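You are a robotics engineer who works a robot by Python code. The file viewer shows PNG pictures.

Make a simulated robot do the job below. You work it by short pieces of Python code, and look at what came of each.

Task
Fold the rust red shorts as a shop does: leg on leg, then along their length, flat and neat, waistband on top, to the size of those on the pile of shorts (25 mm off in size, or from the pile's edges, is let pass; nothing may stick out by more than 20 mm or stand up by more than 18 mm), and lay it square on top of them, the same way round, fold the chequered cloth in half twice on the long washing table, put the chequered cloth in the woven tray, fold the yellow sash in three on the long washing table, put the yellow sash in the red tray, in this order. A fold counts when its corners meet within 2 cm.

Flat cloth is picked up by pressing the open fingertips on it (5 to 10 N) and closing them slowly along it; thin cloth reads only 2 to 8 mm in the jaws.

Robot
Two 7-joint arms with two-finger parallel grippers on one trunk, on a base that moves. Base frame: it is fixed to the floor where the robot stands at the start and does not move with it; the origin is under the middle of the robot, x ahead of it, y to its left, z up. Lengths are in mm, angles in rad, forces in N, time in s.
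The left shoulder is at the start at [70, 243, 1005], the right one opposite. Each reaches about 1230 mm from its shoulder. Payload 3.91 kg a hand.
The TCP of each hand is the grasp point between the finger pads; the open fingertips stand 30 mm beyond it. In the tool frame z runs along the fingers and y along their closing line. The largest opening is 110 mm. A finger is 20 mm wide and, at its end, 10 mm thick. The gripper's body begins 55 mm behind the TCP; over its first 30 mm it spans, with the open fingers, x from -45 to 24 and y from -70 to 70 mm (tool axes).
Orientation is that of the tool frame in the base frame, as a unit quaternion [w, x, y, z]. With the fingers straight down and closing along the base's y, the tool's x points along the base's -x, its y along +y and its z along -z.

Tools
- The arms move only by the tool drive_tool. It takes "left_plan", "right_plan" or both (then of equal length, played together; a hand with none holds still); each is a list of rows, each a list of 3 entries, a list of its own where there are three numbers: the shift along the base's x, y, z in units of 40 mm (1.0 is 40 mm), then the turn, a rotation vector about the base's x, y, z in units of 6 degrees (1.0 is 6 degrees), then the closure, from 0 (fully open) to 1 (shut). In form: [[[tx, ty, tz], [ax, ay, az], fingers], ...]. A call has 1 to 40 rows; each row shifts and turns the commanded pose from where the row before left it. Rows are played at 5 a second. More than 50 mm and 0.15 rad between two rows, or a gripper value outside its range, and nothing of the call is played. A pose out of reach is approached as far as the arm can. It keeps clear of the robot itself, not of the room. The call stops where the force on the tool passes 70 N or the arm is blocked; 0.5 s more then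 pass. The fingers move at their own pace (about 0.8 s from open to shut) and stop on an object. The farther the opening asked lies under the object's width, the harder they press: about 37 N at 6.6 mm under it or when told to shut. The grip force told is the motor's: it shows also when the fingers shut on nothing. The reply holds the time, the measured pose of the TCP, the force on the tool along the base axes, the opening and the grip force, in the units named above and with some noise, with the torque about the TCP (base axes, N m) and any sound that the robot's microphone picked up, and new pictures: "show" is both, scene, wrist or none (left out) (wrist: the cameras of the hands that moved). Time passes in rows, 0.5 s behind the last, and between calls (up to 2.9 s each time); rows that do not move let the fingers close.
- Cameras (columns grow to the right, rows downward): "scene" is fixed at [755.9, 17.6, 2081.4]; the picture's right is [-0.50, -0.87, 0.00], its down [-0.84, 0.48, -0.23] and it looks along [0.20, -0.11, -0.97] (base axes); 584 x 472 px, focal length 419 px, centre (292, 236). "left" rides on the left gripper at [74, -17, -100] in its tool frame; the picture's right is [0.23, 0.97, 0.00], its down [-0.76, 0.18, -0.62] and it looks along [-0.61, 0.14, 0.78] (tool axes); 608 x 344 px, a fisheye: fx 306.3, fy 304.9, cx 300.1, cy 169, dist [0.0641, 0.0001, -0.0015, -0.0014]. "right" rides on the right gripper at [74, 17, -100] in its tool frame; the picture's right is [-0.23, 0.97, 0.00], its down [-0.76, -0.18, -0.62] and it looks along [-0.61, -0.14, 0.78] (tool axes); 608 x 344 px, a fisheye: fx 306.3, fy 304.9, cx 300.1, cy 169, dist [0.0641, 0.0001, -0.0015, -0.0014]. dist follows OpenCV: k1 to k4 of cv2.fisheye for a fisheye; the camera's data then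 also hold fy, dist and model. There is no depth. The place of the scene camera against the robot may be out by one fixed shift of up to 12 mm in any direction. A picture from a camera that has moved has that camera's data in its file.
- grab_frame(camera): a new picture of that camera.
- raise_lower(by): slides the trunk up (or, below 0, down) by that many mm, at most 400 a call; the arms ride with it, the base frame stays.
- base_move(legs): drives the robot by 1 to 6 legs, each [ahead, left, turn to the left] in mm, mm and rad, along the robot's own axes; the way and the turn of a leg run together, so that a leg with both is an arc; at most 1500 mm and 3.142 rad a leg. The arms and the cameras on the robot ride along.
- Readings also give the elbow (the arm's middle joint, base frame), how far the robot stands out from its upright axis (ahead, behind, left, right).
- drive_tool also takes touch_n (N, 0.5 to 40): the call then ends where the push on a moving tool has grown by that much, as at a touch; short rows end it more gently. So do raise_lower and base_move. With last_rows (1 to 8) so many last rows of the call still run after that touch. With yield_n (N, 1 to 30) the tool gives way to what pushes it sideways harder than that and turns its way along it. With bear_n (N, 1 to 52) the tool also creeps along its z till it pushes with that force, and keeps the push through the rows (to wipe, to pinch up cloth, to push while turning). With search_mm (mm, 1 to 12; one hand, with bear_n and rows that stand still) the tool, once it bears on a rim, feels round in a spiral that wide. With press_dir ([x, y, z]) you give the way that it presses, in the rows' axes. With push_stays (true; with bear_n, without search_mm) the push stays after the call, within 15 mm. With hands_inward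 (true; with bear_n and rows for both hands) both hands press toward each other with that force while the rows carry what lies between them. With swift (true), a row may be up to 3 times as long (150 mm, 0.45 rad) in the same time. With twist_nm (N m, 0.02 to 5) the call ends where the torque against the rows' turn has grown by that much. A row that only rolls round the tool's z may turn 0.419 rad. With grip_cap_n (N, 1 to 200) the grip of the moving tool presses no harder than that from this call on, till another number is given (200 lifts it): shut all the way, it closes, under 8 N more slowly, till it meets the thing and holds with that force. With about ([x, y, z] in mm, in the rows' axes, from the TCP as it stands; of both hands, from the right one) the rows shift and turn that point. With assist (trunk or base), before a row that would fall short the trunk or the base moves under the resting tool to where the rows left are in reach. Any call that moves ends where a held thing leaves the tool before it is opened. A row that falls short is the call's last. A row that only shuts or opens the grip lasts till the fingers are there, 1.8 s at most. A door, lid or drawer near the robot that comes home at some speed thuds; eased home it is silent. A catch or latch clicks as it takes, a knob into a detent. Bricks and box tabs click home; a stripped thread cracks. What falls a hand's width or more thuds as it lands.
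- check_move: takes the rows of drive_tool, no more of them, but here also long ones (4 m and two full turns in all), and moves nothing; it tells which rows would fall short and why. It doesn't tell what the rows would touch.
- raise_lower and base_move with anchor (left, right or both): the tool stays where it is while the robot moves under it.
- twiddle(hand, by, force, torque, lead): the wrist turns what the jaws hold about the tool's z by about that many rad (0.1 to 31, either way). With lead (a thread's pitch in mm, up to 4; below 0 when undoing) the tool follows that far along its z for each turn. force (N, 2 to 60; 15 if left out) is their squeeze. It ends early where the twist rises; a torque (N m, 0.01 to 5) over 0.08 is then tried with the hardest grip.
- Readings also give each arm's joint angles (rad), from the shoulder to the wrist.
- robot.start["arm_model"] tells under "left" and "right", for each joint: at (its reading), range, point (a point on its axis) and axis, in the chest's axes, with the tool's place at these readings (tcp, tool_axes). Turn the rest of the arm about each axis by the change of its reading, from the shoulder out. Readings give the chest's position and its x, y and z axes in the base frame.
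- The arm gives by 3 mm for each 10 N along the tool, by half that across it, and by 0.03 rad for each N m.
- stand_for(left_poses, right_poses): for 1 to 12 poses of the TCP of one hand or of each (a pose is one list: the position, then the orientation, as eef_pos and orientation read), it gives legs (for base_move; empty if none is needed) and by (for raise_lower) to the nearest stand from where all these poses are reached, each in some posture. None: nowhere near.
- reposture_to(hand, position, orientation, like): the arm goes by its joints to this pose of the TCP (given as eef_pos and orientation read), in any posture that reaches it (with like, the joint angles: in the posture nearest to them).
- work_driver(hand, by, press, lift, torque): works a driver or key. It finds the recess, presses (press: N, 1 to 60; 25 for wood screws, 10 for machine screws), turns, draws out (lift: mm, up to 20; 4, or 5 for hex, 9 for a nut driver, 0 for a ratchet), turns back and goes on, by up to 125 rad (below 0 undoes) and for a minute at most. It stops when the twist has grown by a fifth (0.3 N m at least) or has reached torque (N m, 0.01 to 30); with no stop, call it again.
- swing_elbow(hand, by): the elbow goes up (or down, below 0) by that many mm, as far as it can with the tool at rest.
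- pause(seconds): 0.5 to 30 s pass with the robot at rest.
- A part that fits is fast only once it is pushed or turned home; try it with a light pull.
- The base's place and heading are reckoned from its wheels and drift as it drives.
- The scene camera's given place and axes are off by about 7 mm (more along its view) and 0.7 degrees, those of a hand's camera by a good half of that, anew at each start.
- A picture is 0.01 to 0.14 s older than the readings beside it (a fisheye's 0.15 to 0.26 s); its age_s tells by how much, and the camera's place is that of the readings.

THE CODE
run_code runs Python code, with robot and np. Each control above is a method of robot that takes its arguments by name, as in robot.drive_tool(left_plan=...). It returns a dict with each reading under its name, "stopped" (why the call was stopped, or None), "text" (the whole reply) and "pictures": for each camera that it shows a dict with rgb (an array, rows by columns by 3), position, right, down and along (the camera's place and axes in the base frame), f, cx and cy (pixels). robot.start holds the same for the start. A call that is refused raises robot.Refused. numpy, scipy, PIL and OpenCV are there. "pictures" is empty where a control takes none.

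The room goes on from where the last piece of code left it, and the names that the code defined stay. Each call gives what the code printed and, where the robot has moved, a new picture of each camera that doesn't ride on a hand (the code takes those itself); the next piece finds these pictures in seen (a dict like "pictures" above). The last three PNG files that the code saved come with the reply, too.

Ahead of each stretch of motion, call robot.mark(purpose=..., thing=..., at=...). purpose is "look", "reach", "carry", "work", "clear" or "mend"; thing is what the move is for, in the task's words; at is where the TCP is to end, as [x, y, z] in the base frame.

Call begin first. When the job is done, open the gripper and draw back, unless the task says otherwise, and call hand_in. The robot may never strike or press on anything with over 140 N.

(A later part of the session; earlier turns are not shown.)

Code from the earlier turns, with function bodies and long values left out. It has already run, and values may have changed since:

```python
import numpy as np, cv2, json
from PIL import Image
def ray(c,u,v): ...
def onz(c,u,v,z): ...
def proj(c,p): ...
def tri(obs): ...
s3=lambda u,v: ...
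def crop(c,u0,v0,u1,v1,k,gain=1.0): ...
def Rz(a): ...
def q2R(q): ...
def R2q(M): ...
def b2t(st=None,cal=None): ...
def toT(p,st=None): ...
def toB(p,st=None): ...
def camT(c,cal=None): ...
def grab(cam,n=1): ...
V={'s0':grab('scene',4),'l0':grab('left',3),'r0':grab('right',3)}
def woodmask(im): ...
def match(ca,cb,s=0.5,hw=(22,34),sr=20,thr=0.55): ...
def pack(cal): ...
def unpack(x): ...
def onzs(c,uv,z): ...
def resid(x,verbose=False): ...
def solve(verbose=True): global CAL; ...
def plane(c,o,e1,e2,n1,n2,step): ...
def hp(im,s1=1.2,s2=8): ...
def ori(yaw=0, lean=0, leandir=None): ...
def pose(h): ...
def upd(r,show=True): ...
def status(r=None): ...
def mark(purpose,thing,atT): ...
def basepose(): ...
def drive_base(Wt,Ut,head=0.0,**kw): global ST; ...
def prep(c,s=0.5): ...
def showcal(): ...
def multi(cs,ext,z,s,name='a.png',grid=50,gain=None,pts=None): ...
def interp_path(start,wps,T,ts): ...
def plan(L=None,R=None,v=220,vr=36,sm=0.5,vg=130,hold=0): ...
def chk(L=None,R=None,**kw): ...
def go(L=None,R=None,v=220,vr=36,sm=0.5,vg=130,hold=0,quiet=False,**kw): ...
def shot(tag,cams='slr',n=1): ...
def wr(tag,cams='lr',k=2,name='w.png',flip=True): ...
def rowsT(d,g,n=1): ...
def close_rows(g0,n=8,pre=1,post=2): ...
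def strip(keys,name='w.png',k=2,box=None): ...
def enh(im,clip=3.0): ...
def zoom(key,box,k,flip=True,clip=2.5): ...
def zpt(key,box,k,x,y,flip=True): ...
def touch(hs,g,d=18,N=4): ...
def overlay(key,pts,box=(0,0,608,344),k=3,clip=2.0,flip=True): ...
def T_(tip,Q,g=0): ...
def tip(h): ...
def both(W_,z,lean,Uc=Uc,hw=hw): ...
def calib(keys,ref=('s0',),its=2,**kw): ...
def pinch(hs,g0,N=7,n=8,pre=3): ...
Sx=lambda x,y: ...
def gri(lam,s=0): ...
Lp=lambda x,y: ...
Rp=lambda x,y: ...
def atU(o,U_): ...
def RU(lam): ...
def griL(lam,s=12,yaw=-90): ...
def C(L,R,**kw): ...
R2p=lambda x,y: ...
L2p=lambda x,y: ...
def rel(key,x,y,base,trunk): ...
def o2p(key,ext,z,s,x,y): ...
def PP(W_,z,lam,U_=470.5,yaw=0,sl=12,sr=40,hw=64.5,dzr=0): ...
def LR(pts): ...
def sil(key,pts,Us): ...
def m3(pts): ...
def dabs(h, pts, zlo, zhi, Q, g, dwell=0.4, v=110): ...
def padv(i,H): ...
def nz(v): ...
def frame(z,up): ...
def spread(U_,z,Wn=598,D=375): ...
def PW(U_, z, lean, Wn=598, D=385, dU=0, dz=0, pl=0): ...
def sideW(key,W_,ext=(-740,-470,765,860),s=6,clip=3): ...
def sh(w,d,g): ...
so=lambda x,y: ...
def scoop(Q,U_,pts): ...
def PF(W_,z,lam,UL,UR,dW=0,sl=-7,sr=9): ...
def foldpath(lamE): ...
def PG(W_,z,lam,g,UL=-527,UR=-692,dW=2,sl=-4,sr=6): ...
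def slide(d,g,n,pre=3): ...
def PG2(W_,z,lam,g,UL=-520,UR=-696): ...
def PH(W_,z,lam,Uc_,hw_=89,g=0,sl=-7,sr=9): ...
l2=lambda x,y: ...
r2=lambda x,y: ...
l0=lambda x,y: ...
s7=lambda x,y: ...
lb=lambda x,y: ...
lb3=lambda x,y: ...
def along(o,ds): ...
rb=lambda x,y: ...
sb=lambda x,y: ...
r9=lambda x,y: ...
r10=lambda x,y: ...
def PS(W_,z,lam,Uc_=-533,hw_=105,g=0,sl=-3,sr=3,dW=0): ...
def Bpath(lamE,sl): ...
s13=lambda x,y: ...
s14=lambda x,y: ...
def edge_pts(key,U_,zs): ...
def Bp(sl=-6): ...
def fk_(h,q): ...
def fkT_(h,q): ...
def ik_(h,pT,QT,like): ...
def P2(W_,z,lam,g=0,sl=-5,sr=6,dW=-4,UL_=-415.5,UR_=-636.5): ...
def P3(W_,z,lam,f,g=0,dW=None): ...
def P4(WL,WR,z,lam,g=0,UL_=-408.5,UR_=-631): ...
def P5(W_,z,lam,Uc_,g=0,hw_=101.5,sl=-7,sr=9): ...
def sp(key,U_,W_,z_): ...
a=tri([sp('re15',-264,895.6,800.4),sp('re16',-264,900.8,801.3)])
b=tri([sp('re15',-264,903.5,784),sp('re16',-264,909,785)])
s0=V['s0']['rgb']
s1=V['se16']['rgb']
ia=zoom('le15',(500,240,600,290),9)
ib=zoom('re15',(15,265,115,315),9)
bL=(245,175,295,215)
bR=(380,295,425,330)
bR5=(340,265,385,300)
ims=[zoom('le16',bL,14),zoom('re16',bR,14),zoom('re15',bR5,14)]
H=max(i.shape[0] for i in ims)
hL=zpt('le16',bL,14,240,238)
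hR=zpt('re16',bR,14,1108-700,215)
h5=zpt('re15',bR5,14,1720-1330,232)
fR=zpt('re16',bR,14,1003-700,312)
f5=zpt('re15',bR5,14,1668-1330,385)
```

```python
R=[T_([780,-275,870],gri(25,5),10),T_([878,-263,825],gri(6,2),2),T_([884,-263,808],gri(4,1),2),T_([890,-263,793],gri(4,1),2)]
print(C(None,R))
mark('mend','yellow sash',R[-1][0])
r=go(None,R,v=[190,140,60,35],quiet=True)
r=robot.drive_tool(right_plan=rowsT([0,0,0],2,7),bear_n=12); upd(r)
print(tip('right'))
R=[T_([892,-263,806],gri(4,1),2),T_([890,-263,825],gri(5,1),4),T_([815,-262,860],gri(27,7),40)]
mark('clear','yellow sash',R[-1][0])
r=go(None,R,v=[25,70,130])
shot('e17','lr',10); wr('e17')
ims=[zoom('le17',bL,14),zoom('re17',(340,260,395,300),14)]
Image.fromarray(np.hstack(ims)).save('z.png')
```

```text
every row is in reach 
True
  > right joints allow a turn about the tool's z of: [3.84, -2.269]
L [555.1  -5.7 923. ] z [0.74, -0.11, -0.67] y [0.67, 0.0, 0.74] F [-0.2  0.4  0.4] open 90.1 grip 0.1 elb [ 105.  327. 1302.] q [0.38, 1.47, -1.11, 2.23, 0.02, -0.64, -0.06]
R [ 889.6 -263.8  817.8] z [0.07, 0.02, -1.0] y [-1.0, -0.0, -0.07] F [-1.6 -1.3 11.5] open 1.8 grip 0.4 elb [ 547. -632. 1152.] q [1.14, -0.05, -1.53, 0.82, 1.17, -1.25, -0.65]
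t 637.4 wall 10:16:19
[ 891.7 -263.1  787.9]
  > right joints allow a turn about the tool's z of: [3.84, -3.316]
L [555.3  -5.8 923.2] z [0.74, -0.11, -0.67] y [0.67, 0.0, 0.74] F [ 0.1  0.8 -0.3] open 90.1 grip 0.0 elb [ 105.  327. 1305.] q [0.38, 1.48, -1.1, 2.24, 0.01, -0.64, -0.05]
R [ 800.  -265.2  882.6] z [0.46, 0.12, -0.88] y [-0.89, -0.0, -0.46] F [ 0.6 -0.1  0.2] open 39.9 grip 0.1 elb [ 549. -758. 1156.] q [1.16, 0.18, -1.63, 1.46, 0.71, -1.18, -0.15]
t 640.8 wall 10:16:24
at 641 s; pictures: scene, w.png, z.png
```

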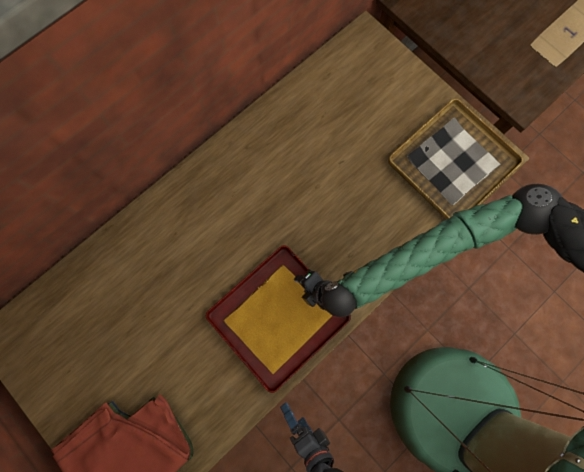

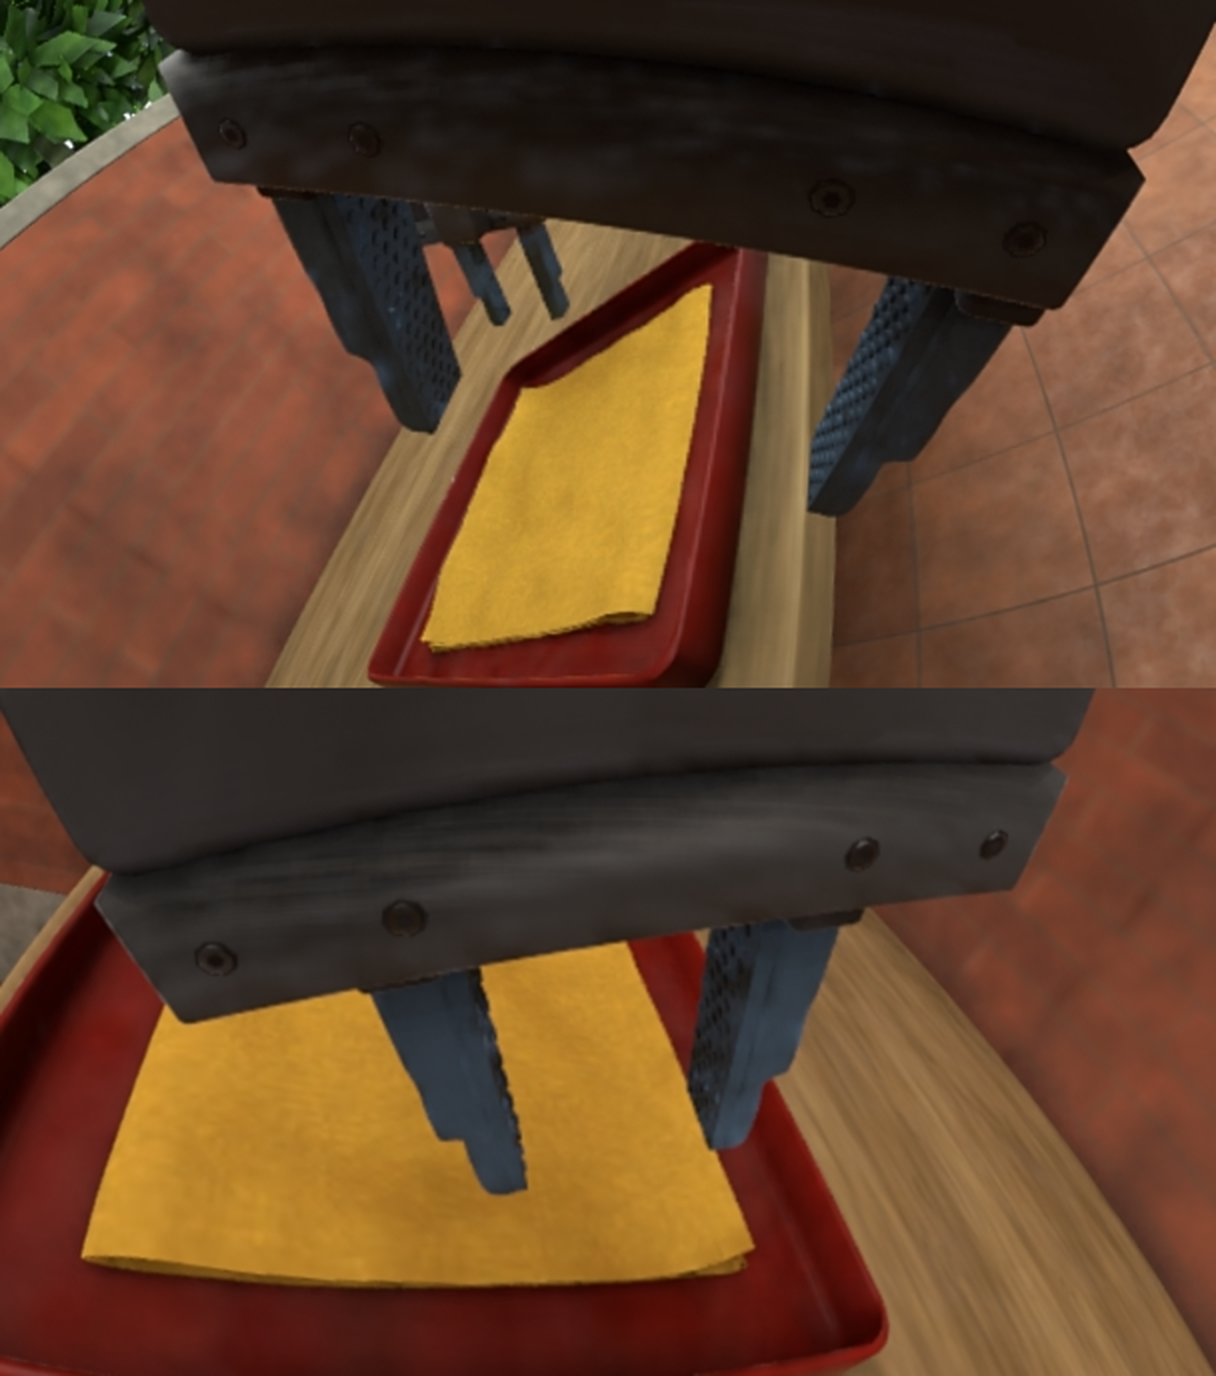

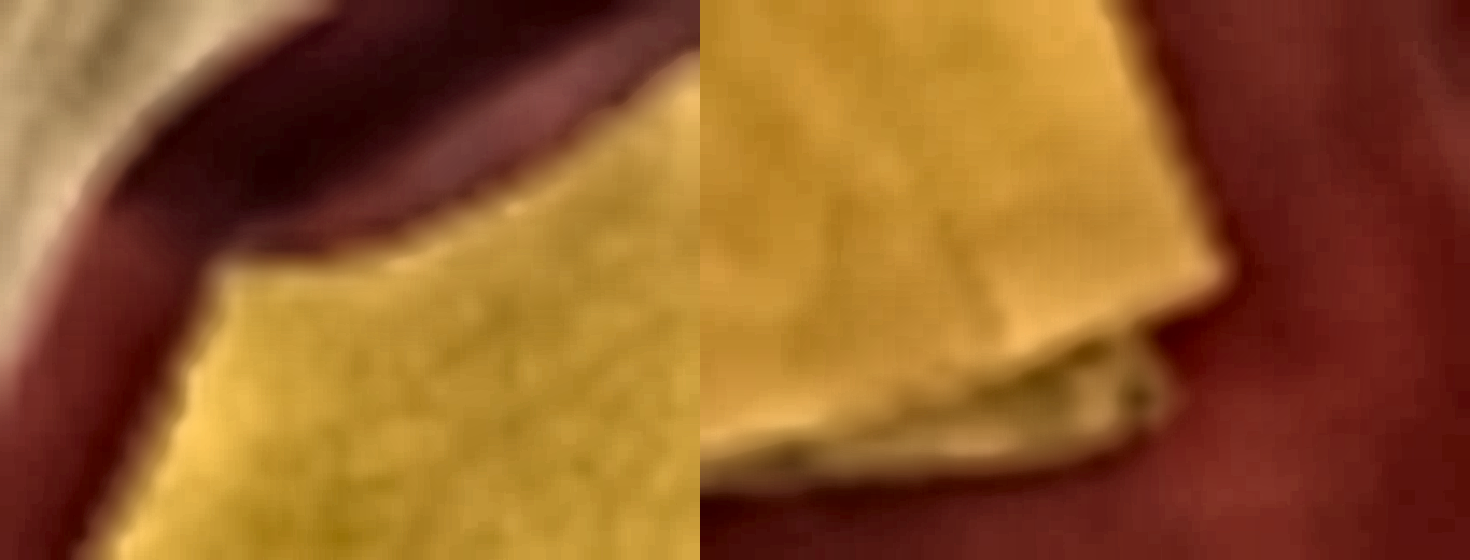

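```python
R=[T_([700,-280,885],gri(40,8),70),T_([575,-300,900],gri(48,9),90)]
mark('clear','yellow sash',R[-1][0])
r=go(None,R,v=160)
shot('e18','slr',10)
b7=(340,260,395,300)
ims=[zoom('le18',bL,14),zoom('re18',bR,14)]
H=max(i.shape[0] for i in ims)
Image.fromarray(np.hstack([padv(i,H) for i in ims])).save('z.png')
hL=zpt('le17',bL,14,222,255); h7=zpt('re17',b7,14,1238-700,272)
print(tri([hL,h7])); f7=zpt('re17',b7,14,1160-700,420); print([onz(*f7,z).round(1) for z in (787,789,791)])
multi([V['se18']],(560,1100,-1120,640),790,1.0,name='a.png',grid=50)
```

```text
> right joints allow a turn about the tool's z of: [3.84, -4.189]
L [555.2  -5.7 923.1] z [0.74, -0.11, -0.67] y [0.67, 0.0, 0.74] F [-0.9  0.2 -0.5] open 90.1 grip 0.1 elb [ 105.  324. 1304.] q [0.38, 1.47, -1.11, 2.23, 0.01, -0.64, -0.05]
R [ 553.5 -304.5  919.4] z [0.73, 0.16, -0.66] y [-0.67, -0.0, -0.74] F [-0.4 -0.3  1. ] open 90.0 grip 0.0 elb [ 515. -825. 1116.] q [1.07, 0.3, -1.81, 2.07, 0.11, -1.56, 0.26]
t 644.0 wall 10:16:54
(array([ 894.3, -266. ,  805. ]), [np.float64(0.5), np.float64(0.5)])
[array([ 901.8, -265.6,  787. ]), array([ 900. , -266.6,  789. ]), array([ 898.1, -267.6,  791. ])]
at 644 s; pictures: scene, z.png, a.png
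```

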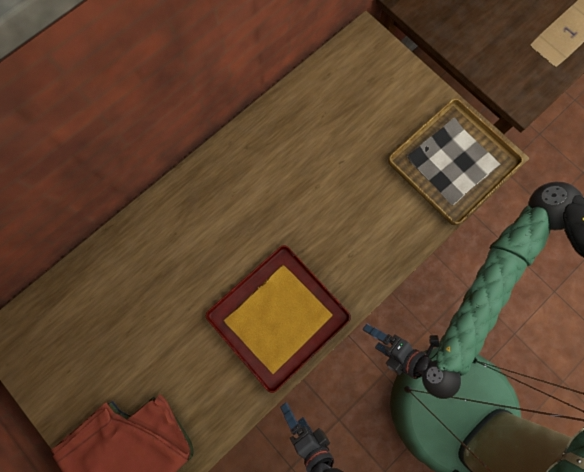

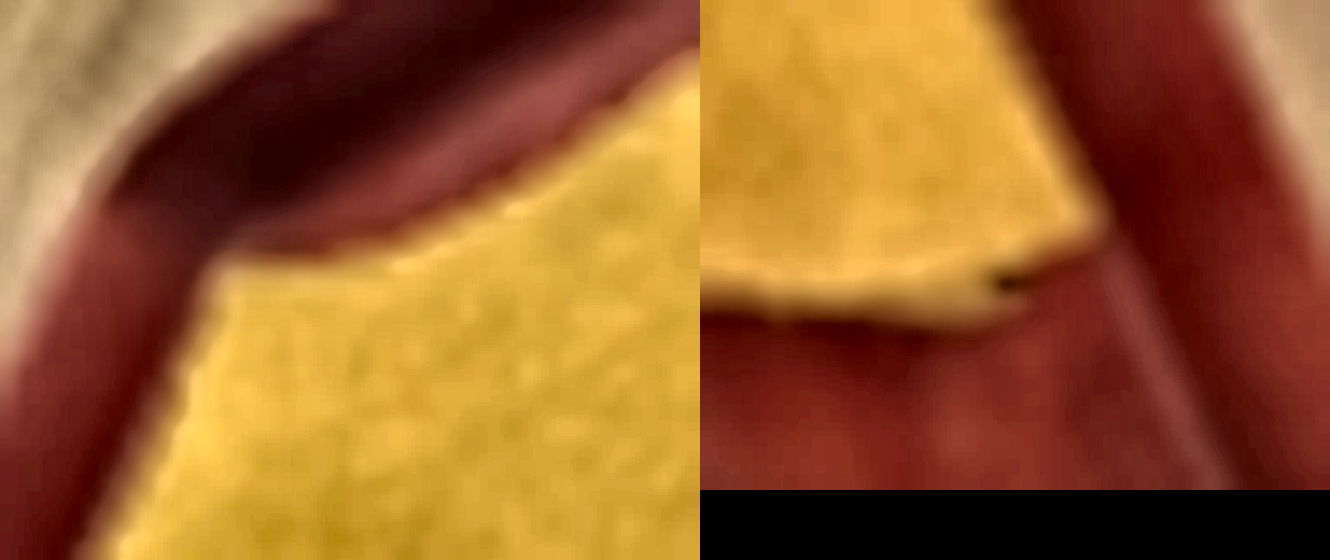

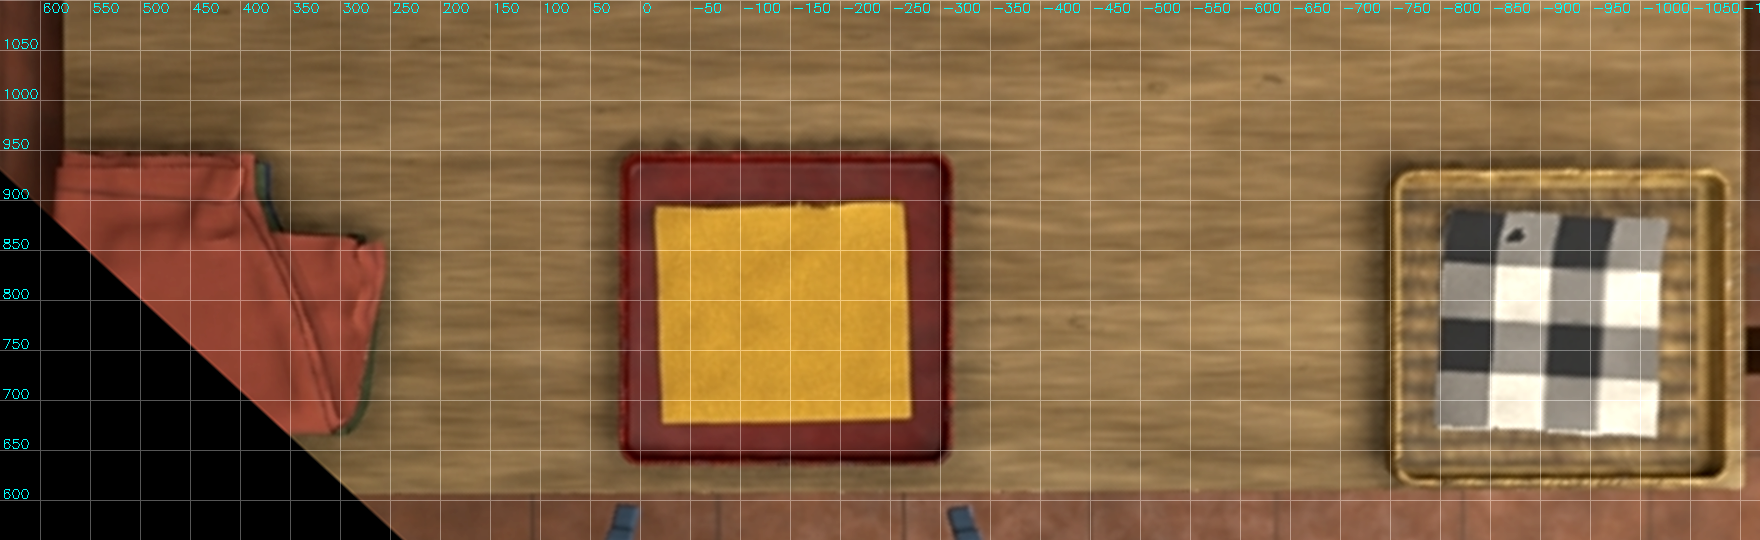

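Request:
hand_in()

```text
Handed in.
```

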